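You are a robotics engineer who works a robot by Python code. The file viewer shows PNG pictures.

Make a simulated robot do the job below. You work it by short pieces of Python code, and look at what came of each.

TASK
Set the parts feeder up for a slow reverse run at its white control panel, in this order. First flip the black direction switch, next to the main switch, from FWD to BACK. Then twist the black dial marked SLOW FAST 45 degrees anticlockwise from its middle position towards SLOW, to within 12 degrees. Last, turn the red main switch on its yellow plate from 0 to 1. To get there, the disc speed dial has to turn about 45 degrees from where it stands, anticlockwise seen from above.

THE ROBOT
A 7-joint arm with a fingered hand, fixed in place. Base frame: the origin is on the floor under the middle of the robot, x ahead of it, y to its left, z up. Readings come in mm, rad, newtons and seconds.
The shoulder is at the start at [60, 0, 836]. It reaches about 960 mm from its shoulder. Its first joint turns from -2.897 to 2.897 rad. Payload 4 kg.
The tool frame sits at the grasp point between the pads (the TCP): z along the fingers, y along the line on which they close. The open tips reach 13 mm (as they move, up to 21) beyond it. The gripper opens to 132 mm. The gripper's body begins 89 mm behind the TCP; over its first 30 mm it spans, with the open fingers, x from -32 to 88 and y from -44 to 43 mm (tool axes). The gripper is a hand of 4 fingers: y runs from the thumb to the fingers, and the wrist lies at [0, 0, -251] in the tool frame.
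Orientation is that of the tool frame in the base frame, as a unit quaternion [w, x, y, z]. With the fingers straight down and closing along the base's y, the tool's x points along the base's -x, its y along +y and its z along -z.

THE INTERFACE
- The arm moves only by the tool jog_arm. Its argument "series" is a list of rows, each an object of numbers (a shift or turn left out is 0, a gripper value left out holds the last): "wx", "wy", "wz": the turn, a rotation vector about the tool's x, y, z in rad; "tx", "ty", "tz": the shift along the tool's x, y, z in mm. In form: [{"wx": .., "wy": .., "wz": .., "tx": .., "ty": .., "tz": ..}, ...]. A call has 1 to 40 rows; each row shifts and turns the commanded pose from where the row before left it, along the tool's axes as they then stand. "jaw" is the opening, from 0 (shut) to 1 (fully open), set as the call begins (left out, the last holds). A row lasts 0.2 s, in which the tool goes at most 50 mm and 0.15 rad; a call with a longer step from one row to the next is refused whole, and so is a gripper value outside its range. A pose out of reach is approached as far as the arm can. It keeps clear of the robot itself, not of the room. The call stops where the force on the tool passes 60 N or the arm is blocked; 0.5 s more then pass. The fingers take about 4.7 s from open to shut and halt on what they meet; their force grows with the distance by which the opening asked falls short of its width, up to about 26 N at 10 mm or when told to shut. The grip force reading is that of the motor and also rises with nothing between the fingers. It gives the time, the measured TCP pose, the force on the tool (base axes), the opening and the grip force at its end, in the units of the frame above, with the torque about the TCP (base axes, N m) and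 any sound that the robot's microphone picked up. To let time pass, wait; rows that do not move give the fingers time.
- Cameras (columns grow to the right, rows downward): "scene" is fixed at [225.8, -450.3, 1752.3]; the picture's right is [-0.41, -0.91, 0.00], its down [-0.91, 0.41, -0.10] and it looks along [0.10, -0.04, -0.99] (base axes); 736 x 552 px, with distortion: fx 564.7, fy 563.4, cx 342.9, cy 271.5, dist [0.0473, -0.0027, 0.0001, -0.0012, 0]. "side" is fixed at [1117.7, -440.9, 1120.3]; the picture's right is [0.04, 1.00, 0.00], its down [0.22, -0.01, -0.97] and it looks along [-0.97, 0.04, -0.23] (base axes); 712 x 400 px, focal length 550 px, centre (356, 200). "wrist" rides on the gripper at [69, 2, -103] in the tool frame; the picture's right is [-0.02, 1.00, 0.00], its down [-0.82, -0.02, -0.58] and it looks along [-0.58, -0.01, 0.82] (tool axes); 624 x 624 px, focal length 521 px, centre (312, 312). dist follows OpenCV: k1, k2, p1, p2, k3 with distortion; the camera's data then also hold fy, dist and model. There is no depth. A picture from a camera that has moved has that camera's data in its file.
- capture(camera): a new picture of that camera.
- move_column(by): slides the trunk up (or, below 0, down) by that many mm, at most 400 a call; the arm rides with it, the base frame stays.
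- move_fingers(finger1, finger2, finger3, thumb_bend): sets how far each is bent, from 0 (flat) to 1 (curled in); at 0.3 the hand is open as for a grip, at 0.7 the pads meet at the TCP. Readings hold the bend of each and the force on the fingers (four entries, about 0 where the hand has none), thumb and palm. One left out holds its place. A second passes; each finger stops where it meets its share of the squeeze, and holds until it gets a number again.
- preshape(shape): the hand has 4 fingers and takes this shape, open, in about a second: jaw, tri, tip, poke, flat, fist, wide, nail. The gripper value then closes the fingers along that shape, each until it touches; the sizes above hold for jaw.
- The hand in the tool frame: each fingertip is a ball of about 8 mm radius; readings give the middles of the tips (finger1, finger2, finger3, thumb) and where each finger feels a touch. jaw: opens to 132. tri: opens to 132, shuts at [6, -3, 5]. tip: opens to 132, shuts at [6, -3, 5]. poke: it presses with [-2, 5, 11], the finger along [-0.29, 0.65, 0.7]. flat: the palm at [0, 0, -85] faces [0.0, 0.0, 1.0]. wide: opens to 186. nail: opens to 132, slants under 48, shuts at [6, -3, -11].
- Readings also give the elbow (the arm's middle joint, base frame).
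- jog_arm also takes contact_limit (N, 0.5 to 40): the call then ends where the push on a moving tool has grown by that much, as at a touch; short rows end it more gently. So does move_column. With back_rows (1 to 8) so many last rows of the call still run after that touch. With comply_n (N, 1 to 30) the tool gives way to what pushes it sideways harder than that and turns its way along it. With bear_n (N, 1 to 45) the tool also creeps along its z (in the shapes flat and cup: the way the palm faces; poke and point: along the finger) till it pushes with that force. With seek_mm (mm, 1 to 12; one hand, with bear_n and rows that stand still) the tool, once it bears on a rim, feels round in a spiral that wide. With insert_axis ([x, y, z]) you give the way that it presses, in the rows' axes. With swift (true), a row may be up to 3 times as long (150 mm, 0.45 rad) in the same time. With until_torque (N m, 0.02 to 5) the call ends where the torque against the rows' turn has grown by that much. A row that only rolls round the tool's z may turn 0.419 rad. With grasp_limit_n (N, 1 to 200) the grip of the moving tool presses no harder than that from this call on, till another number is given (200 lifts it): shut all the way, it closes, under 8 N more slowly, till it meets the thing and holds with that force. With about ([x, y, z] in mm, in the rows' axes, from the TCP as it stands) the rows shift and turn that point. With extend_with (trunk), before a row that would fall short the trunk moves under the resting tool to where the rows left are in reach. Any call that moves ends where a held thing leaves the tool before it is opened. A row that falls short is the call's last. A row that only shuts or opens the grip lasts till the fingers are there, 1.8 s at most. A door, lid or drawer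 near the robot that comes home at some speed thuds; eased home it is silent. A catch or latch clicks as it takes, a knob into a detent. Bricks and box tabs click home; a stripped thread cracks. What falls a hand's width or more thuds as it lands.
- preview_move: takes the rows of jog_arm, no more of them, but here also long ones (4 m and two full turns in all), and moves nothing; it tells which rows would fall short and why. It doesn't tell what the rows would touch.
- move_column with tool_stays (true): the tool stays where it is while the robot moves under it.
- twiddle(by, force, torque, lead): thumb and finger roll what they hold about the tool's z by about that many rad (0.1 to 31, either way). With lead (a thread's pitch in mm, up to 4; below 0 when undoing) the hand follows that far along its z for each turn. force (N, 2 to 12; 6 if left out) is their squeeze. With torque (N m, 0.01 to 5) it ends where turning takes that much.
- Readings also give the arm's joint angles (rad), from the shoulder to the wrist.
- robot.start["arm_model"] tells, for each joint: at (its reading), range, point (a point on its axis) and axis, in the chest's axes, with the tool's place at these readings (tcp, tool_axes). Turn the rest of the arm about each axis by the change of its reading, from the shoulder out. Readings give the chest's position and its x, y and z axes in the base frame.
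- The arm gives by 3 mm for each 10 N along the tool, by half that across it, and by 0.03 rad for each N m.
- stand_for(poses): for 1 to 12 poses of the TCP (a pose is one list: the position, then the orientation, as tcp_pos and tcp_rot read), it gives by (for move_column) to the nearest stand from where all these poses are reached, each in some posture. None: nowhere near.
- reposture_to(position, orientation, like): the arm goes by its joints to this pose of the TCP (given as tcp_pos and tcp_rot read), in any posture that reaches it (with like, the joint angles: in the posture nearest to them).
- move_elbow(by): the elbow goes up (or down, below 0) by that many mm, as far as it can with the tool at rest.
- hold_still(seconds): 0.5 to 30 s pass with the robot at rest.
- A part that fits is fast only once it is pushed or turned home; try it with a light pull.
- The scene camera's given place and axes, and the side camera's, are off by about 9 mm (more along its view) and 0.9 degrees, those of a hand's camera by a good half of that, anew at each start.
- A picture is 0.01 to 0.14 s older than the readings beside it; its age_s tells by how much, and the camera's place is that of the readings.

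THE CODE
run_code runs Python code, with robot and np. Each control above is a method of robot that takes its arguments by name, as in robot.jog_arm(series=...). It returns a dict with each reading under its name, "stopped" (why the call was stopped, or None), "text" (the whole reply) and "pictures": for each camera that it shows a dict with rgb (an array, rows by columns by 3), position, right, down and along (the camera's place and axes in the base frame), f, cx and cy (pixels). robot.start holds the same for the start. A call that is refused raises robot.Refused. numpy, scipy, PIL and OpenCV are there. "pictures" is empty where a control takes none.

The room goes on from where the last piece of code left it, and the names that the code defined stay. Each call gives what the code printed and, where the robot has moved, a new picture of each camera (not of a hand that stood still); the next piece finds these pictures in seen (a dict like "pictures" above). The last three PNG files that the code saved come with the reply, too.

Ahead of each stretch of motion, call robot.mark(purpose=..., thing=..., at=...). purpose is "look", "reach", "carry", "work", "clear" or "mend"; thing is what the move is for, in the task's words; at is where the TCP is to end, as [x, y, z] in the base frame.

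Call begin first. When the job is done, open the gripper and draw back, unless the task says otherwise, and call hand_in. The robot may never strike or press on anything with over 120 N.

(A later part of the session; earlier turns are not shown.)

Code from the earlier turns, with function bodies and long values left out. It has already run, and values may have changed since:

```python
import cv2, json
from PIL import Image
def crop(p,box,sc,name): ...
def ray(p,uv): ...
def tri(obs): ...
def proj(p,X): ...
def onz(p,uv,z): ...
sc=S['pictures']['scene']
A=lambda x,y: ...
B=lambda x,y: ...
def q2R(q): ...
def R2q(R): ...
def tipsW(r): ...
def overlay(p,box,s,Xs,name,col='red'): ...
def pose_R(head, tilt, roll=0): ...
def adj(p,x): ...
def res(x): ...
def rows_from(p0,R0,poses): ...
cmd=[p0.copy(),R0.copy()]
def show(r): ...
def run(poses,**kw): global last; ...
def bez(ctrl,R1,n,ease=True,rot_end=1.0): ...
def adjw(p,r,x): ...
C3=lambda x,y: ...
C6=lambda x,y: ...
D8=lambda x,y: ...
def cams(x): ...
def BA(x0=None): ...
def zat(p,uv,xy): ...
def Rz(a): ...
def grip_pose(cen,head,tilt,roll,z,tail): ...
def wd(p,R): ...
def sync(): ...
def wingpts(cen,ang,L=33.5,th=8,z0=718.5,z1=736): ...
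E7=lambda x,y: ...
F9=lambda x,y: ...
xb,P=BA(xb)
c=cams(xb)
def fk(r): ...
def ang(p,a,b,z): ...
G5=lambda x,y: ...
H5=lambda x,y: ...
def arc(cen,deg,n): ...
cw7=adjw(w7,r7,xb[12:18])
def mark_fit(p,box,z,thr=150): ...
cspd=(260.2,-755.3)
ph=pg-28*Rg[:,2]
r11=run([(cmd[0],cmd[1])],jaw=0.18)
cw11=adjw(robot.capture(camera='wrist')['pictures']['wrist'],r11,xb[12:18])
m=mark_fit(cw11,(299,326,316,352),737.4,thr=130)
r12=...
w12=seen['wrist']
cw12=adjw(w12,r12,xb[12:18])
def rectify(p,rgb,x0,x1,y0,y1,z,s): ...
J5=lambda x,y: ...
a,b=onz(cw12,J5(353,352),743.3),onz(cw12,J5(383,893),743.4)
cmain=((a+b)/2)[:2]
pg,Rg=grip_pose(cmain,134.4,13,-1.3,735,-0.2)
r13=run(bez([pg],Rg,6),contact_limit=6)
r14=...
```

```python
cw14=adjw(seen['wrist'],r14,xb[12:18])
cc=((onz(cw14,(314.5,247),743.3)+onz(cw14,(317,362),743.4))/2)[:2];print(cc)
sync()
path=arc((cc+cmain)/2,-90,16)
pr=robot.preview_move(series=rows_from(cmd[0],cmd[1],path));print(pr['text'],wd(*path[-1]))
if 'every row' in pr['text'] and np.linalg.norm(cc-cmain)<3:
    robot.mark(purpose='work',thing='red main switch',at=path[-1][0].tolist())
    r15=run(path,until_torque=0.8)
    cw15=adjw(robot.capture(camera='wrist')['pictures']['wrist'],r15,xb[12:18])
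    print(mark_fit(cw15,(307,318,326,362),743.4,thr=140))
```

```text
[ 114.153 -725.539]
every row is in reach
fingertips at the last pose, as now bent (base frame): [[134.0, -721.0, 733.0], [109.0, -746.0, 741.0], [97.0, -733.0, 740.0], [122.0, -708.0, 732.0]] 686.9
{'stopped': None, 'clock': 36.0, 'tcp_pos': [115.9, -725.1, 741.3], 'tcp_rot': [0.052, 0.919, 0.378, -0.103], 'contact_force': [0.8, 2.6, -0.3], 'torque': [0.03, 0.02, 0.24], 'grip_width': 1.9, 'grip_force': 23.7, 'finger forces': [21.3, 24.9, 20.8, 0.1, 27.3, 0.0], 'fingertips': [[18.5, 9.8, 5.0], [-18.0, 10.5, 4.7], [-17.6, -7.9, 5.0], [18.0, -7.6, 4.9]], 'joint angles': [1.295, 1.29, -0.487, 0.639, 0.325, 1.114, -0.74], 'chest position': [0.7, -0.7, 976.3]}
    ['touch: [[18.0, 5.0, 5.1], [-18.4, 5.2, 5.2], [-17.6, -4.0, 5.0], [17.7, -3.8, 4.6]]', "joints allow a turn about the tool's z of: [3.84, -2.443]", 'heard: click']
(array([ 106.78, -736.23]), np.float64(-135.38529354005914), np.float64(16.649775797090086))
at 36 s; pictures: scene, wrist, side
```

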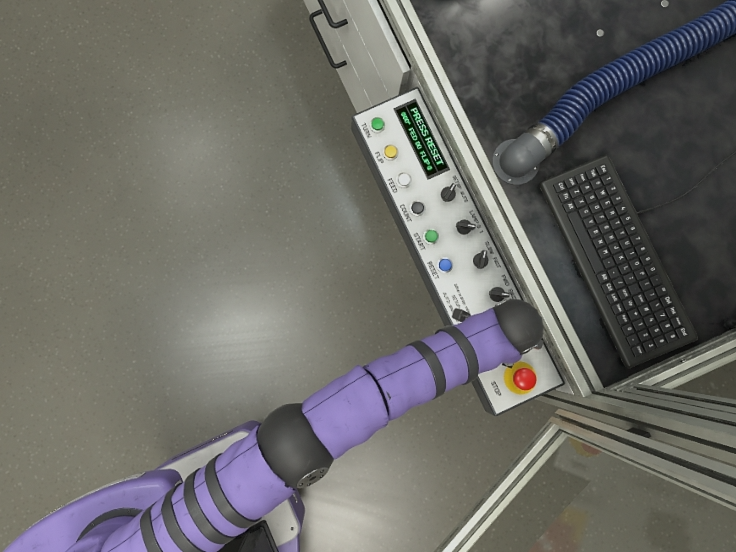

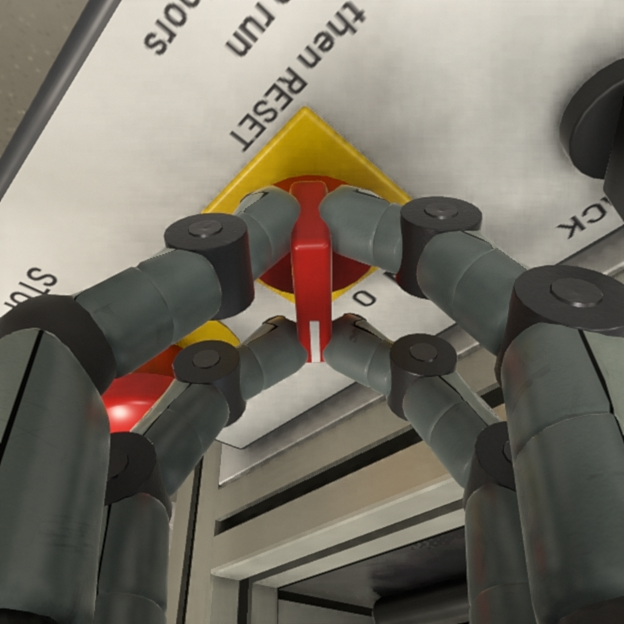

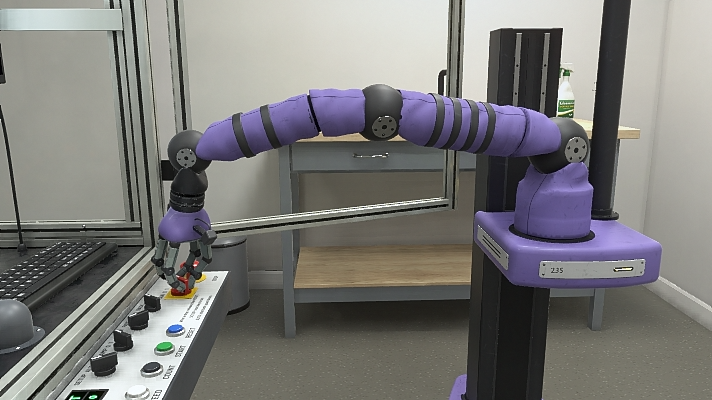

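```python
pe=np.array([165,-590,880.])
robot.mark(purpose='clear',thing='red main switch',at=pe.tolist())
r16=run([(cmd[0],cmd[1])],jaw=0.17)
if r16['grip_width']>18:
    sync();a=cmd[0].copy();Ra=cmd[1].copy()
    path=bez([a-120*Ra[:,2],pe],Ra,12)
    print(robot.preview_move(series=rows_from(cmd[0],cmd[1],path))['text'],path[3][0])
    r17=run(path[:4])
    if r17['stopped'] is None: r18=run(path[4:],jaw=1.0)
im=robot.capture(camera='scene')['pictures']['scene']['rgb']
Image.fromarray(np.vstack([rectify(c['sc'],i,-20,620,-810,-650,737,2.2) for i in(sc['rgb'],im)])).save('b.png')
```

```text
{'stopped': None, 'clock': 37.2, 'tcp_pos': [114.7, -725.9, 739.9], 'tcp_rot': [0.053, 0.919, 0.377, -0.102], 'contact_force': [-0.5, -0.5, 0.1], 'torque': [-0.01, 0.01, 0.02], 'grip_width': 22.5, 'grip_force': 0.1, 'finger forces': [0.1, 0.0, 0.1, 0.0, 0.0, 0.0], 'fingertips': [[18.8, 18.7, 5.0], [-17.9, 19.2, 4.7], [-18.2, -19.4, 5.6], [17.5, -18.9, 5.4]], 'joint angles': [1.297, 1.29, -0.487, 0.634, 0.325, 1.114, -0.738], 'chest position': [0.6, -0.7, 976.3]}
    ['mean force: [0.32, 1.25, -0.54]', "joints allow a turn about the tool's z of: [3.84, -2.443]"]
every row is in reach
fingertips at the last pose, as now bent (base frame): [[192.0, -593.0, 873.0], [167.0, -617.0, 881.0], [140.0, -590.0, 881.0], [165.0, -565.0, 872.0]] [ 126.498 -705.245  800.918]
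{'stopped': None, 'clock': 38.5, 'tcp_pos': [126.4, -706.0, 800.5], 'tcp_rot': [0.053, 0.919, 0.378, -0.102], 'contact_force': [-0.2, 0.3, 0.0], 'torque': [0.02, -0.04, -0.02], 'grip_width': 22.9, 'grip_force': 0.1, 'finger forces': [0.0, 0.0, 0.0, 0.0, 0.1, 0.1], 'fingertips': [[18.8, 18.7, 5.0], [-17.9, 19.2, 4.7], [-18.2, -19.4, 5.6], [17.5, -18.9, 5.4]], 'joint angles': [1.218, 1.134, -0.552, 0.808, 0.358, 1.121, -0.773], 'chest position': [0.7, -0.9, 976.0]}
    ["joints allow a turn about the tool's z of: [4.014, -2.443]"]
{'stopped': None, 'clock': 40.6, 'tcp_pos': [167.3, -590.0, 880.9], 'tcp_rot': [0.052, 0.919, 0.377, -0.104], 'contact_force': [-0.3, 0.2, 0.7], 'torque': [-0.03, -0.01, -0.01], 'grip_width': 131.2, 'grip_force': 0.0, 'finger forces': [0.0, 0.0, 0.0, 0.1, 0.1, 0.0], 'fingertips': [[17.7, 73.6, 5.0], [-18.0, 74.2, 5.6], [-18.3, -74.1, 5.4], [17.7, -73.9, 6.3]], 'joint angles': [0.939, 0.73, -0.616, 1.4, 0.262, 0.972, -0.735], 'chest position': [0.7, -0.8, 976.0]}
    ["joints allow a turn about the tool's z of: [4.189, -2.967]"]
at 41 s; pictures: scene, wrist, side, b.png
```

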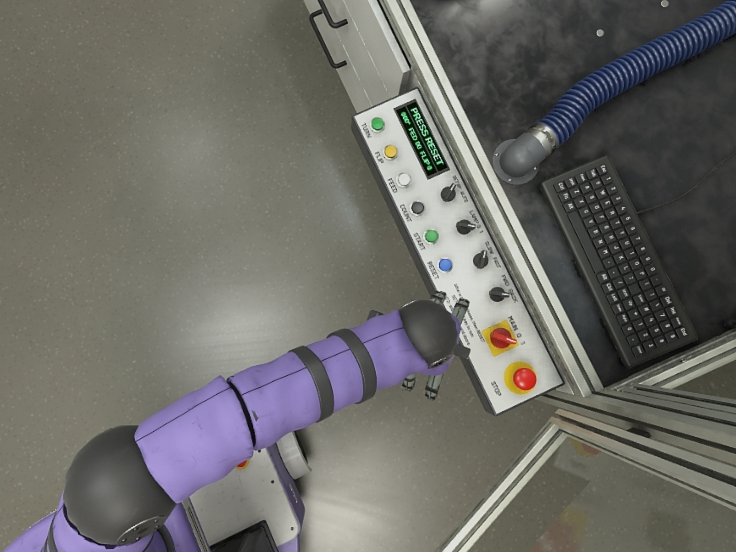

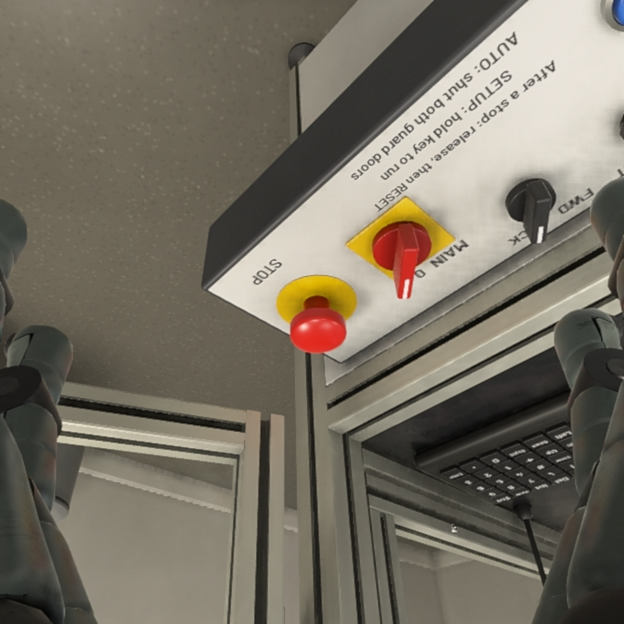

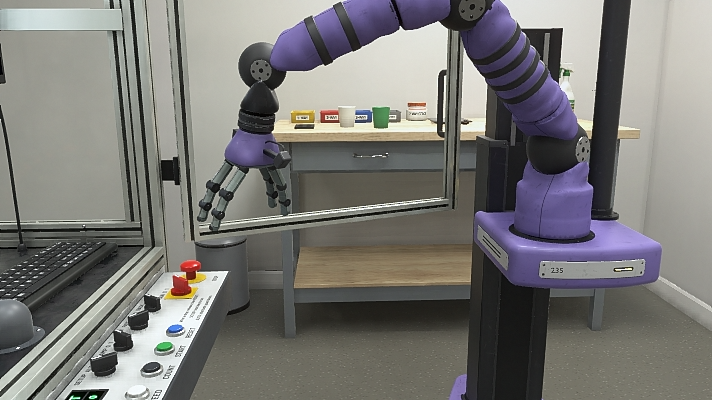

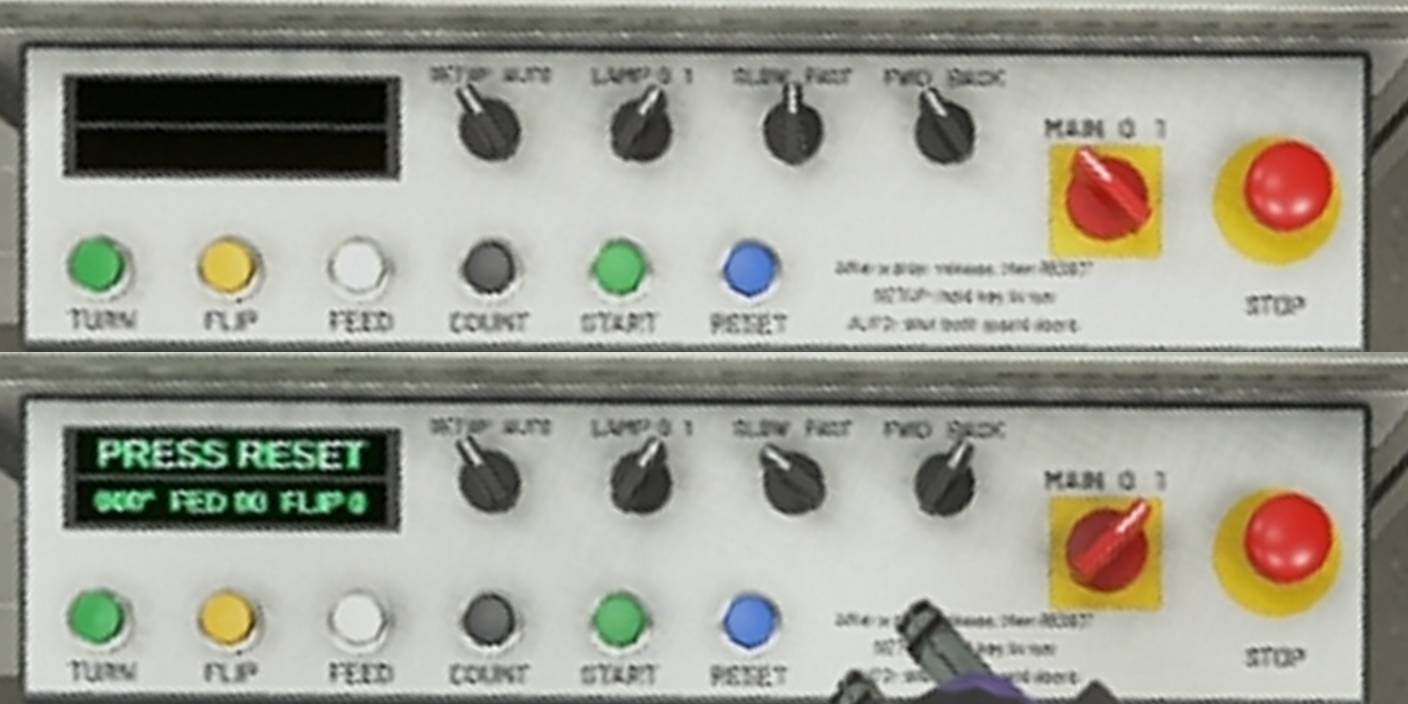

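Request:
hand_in()

```text
Handed in.
```

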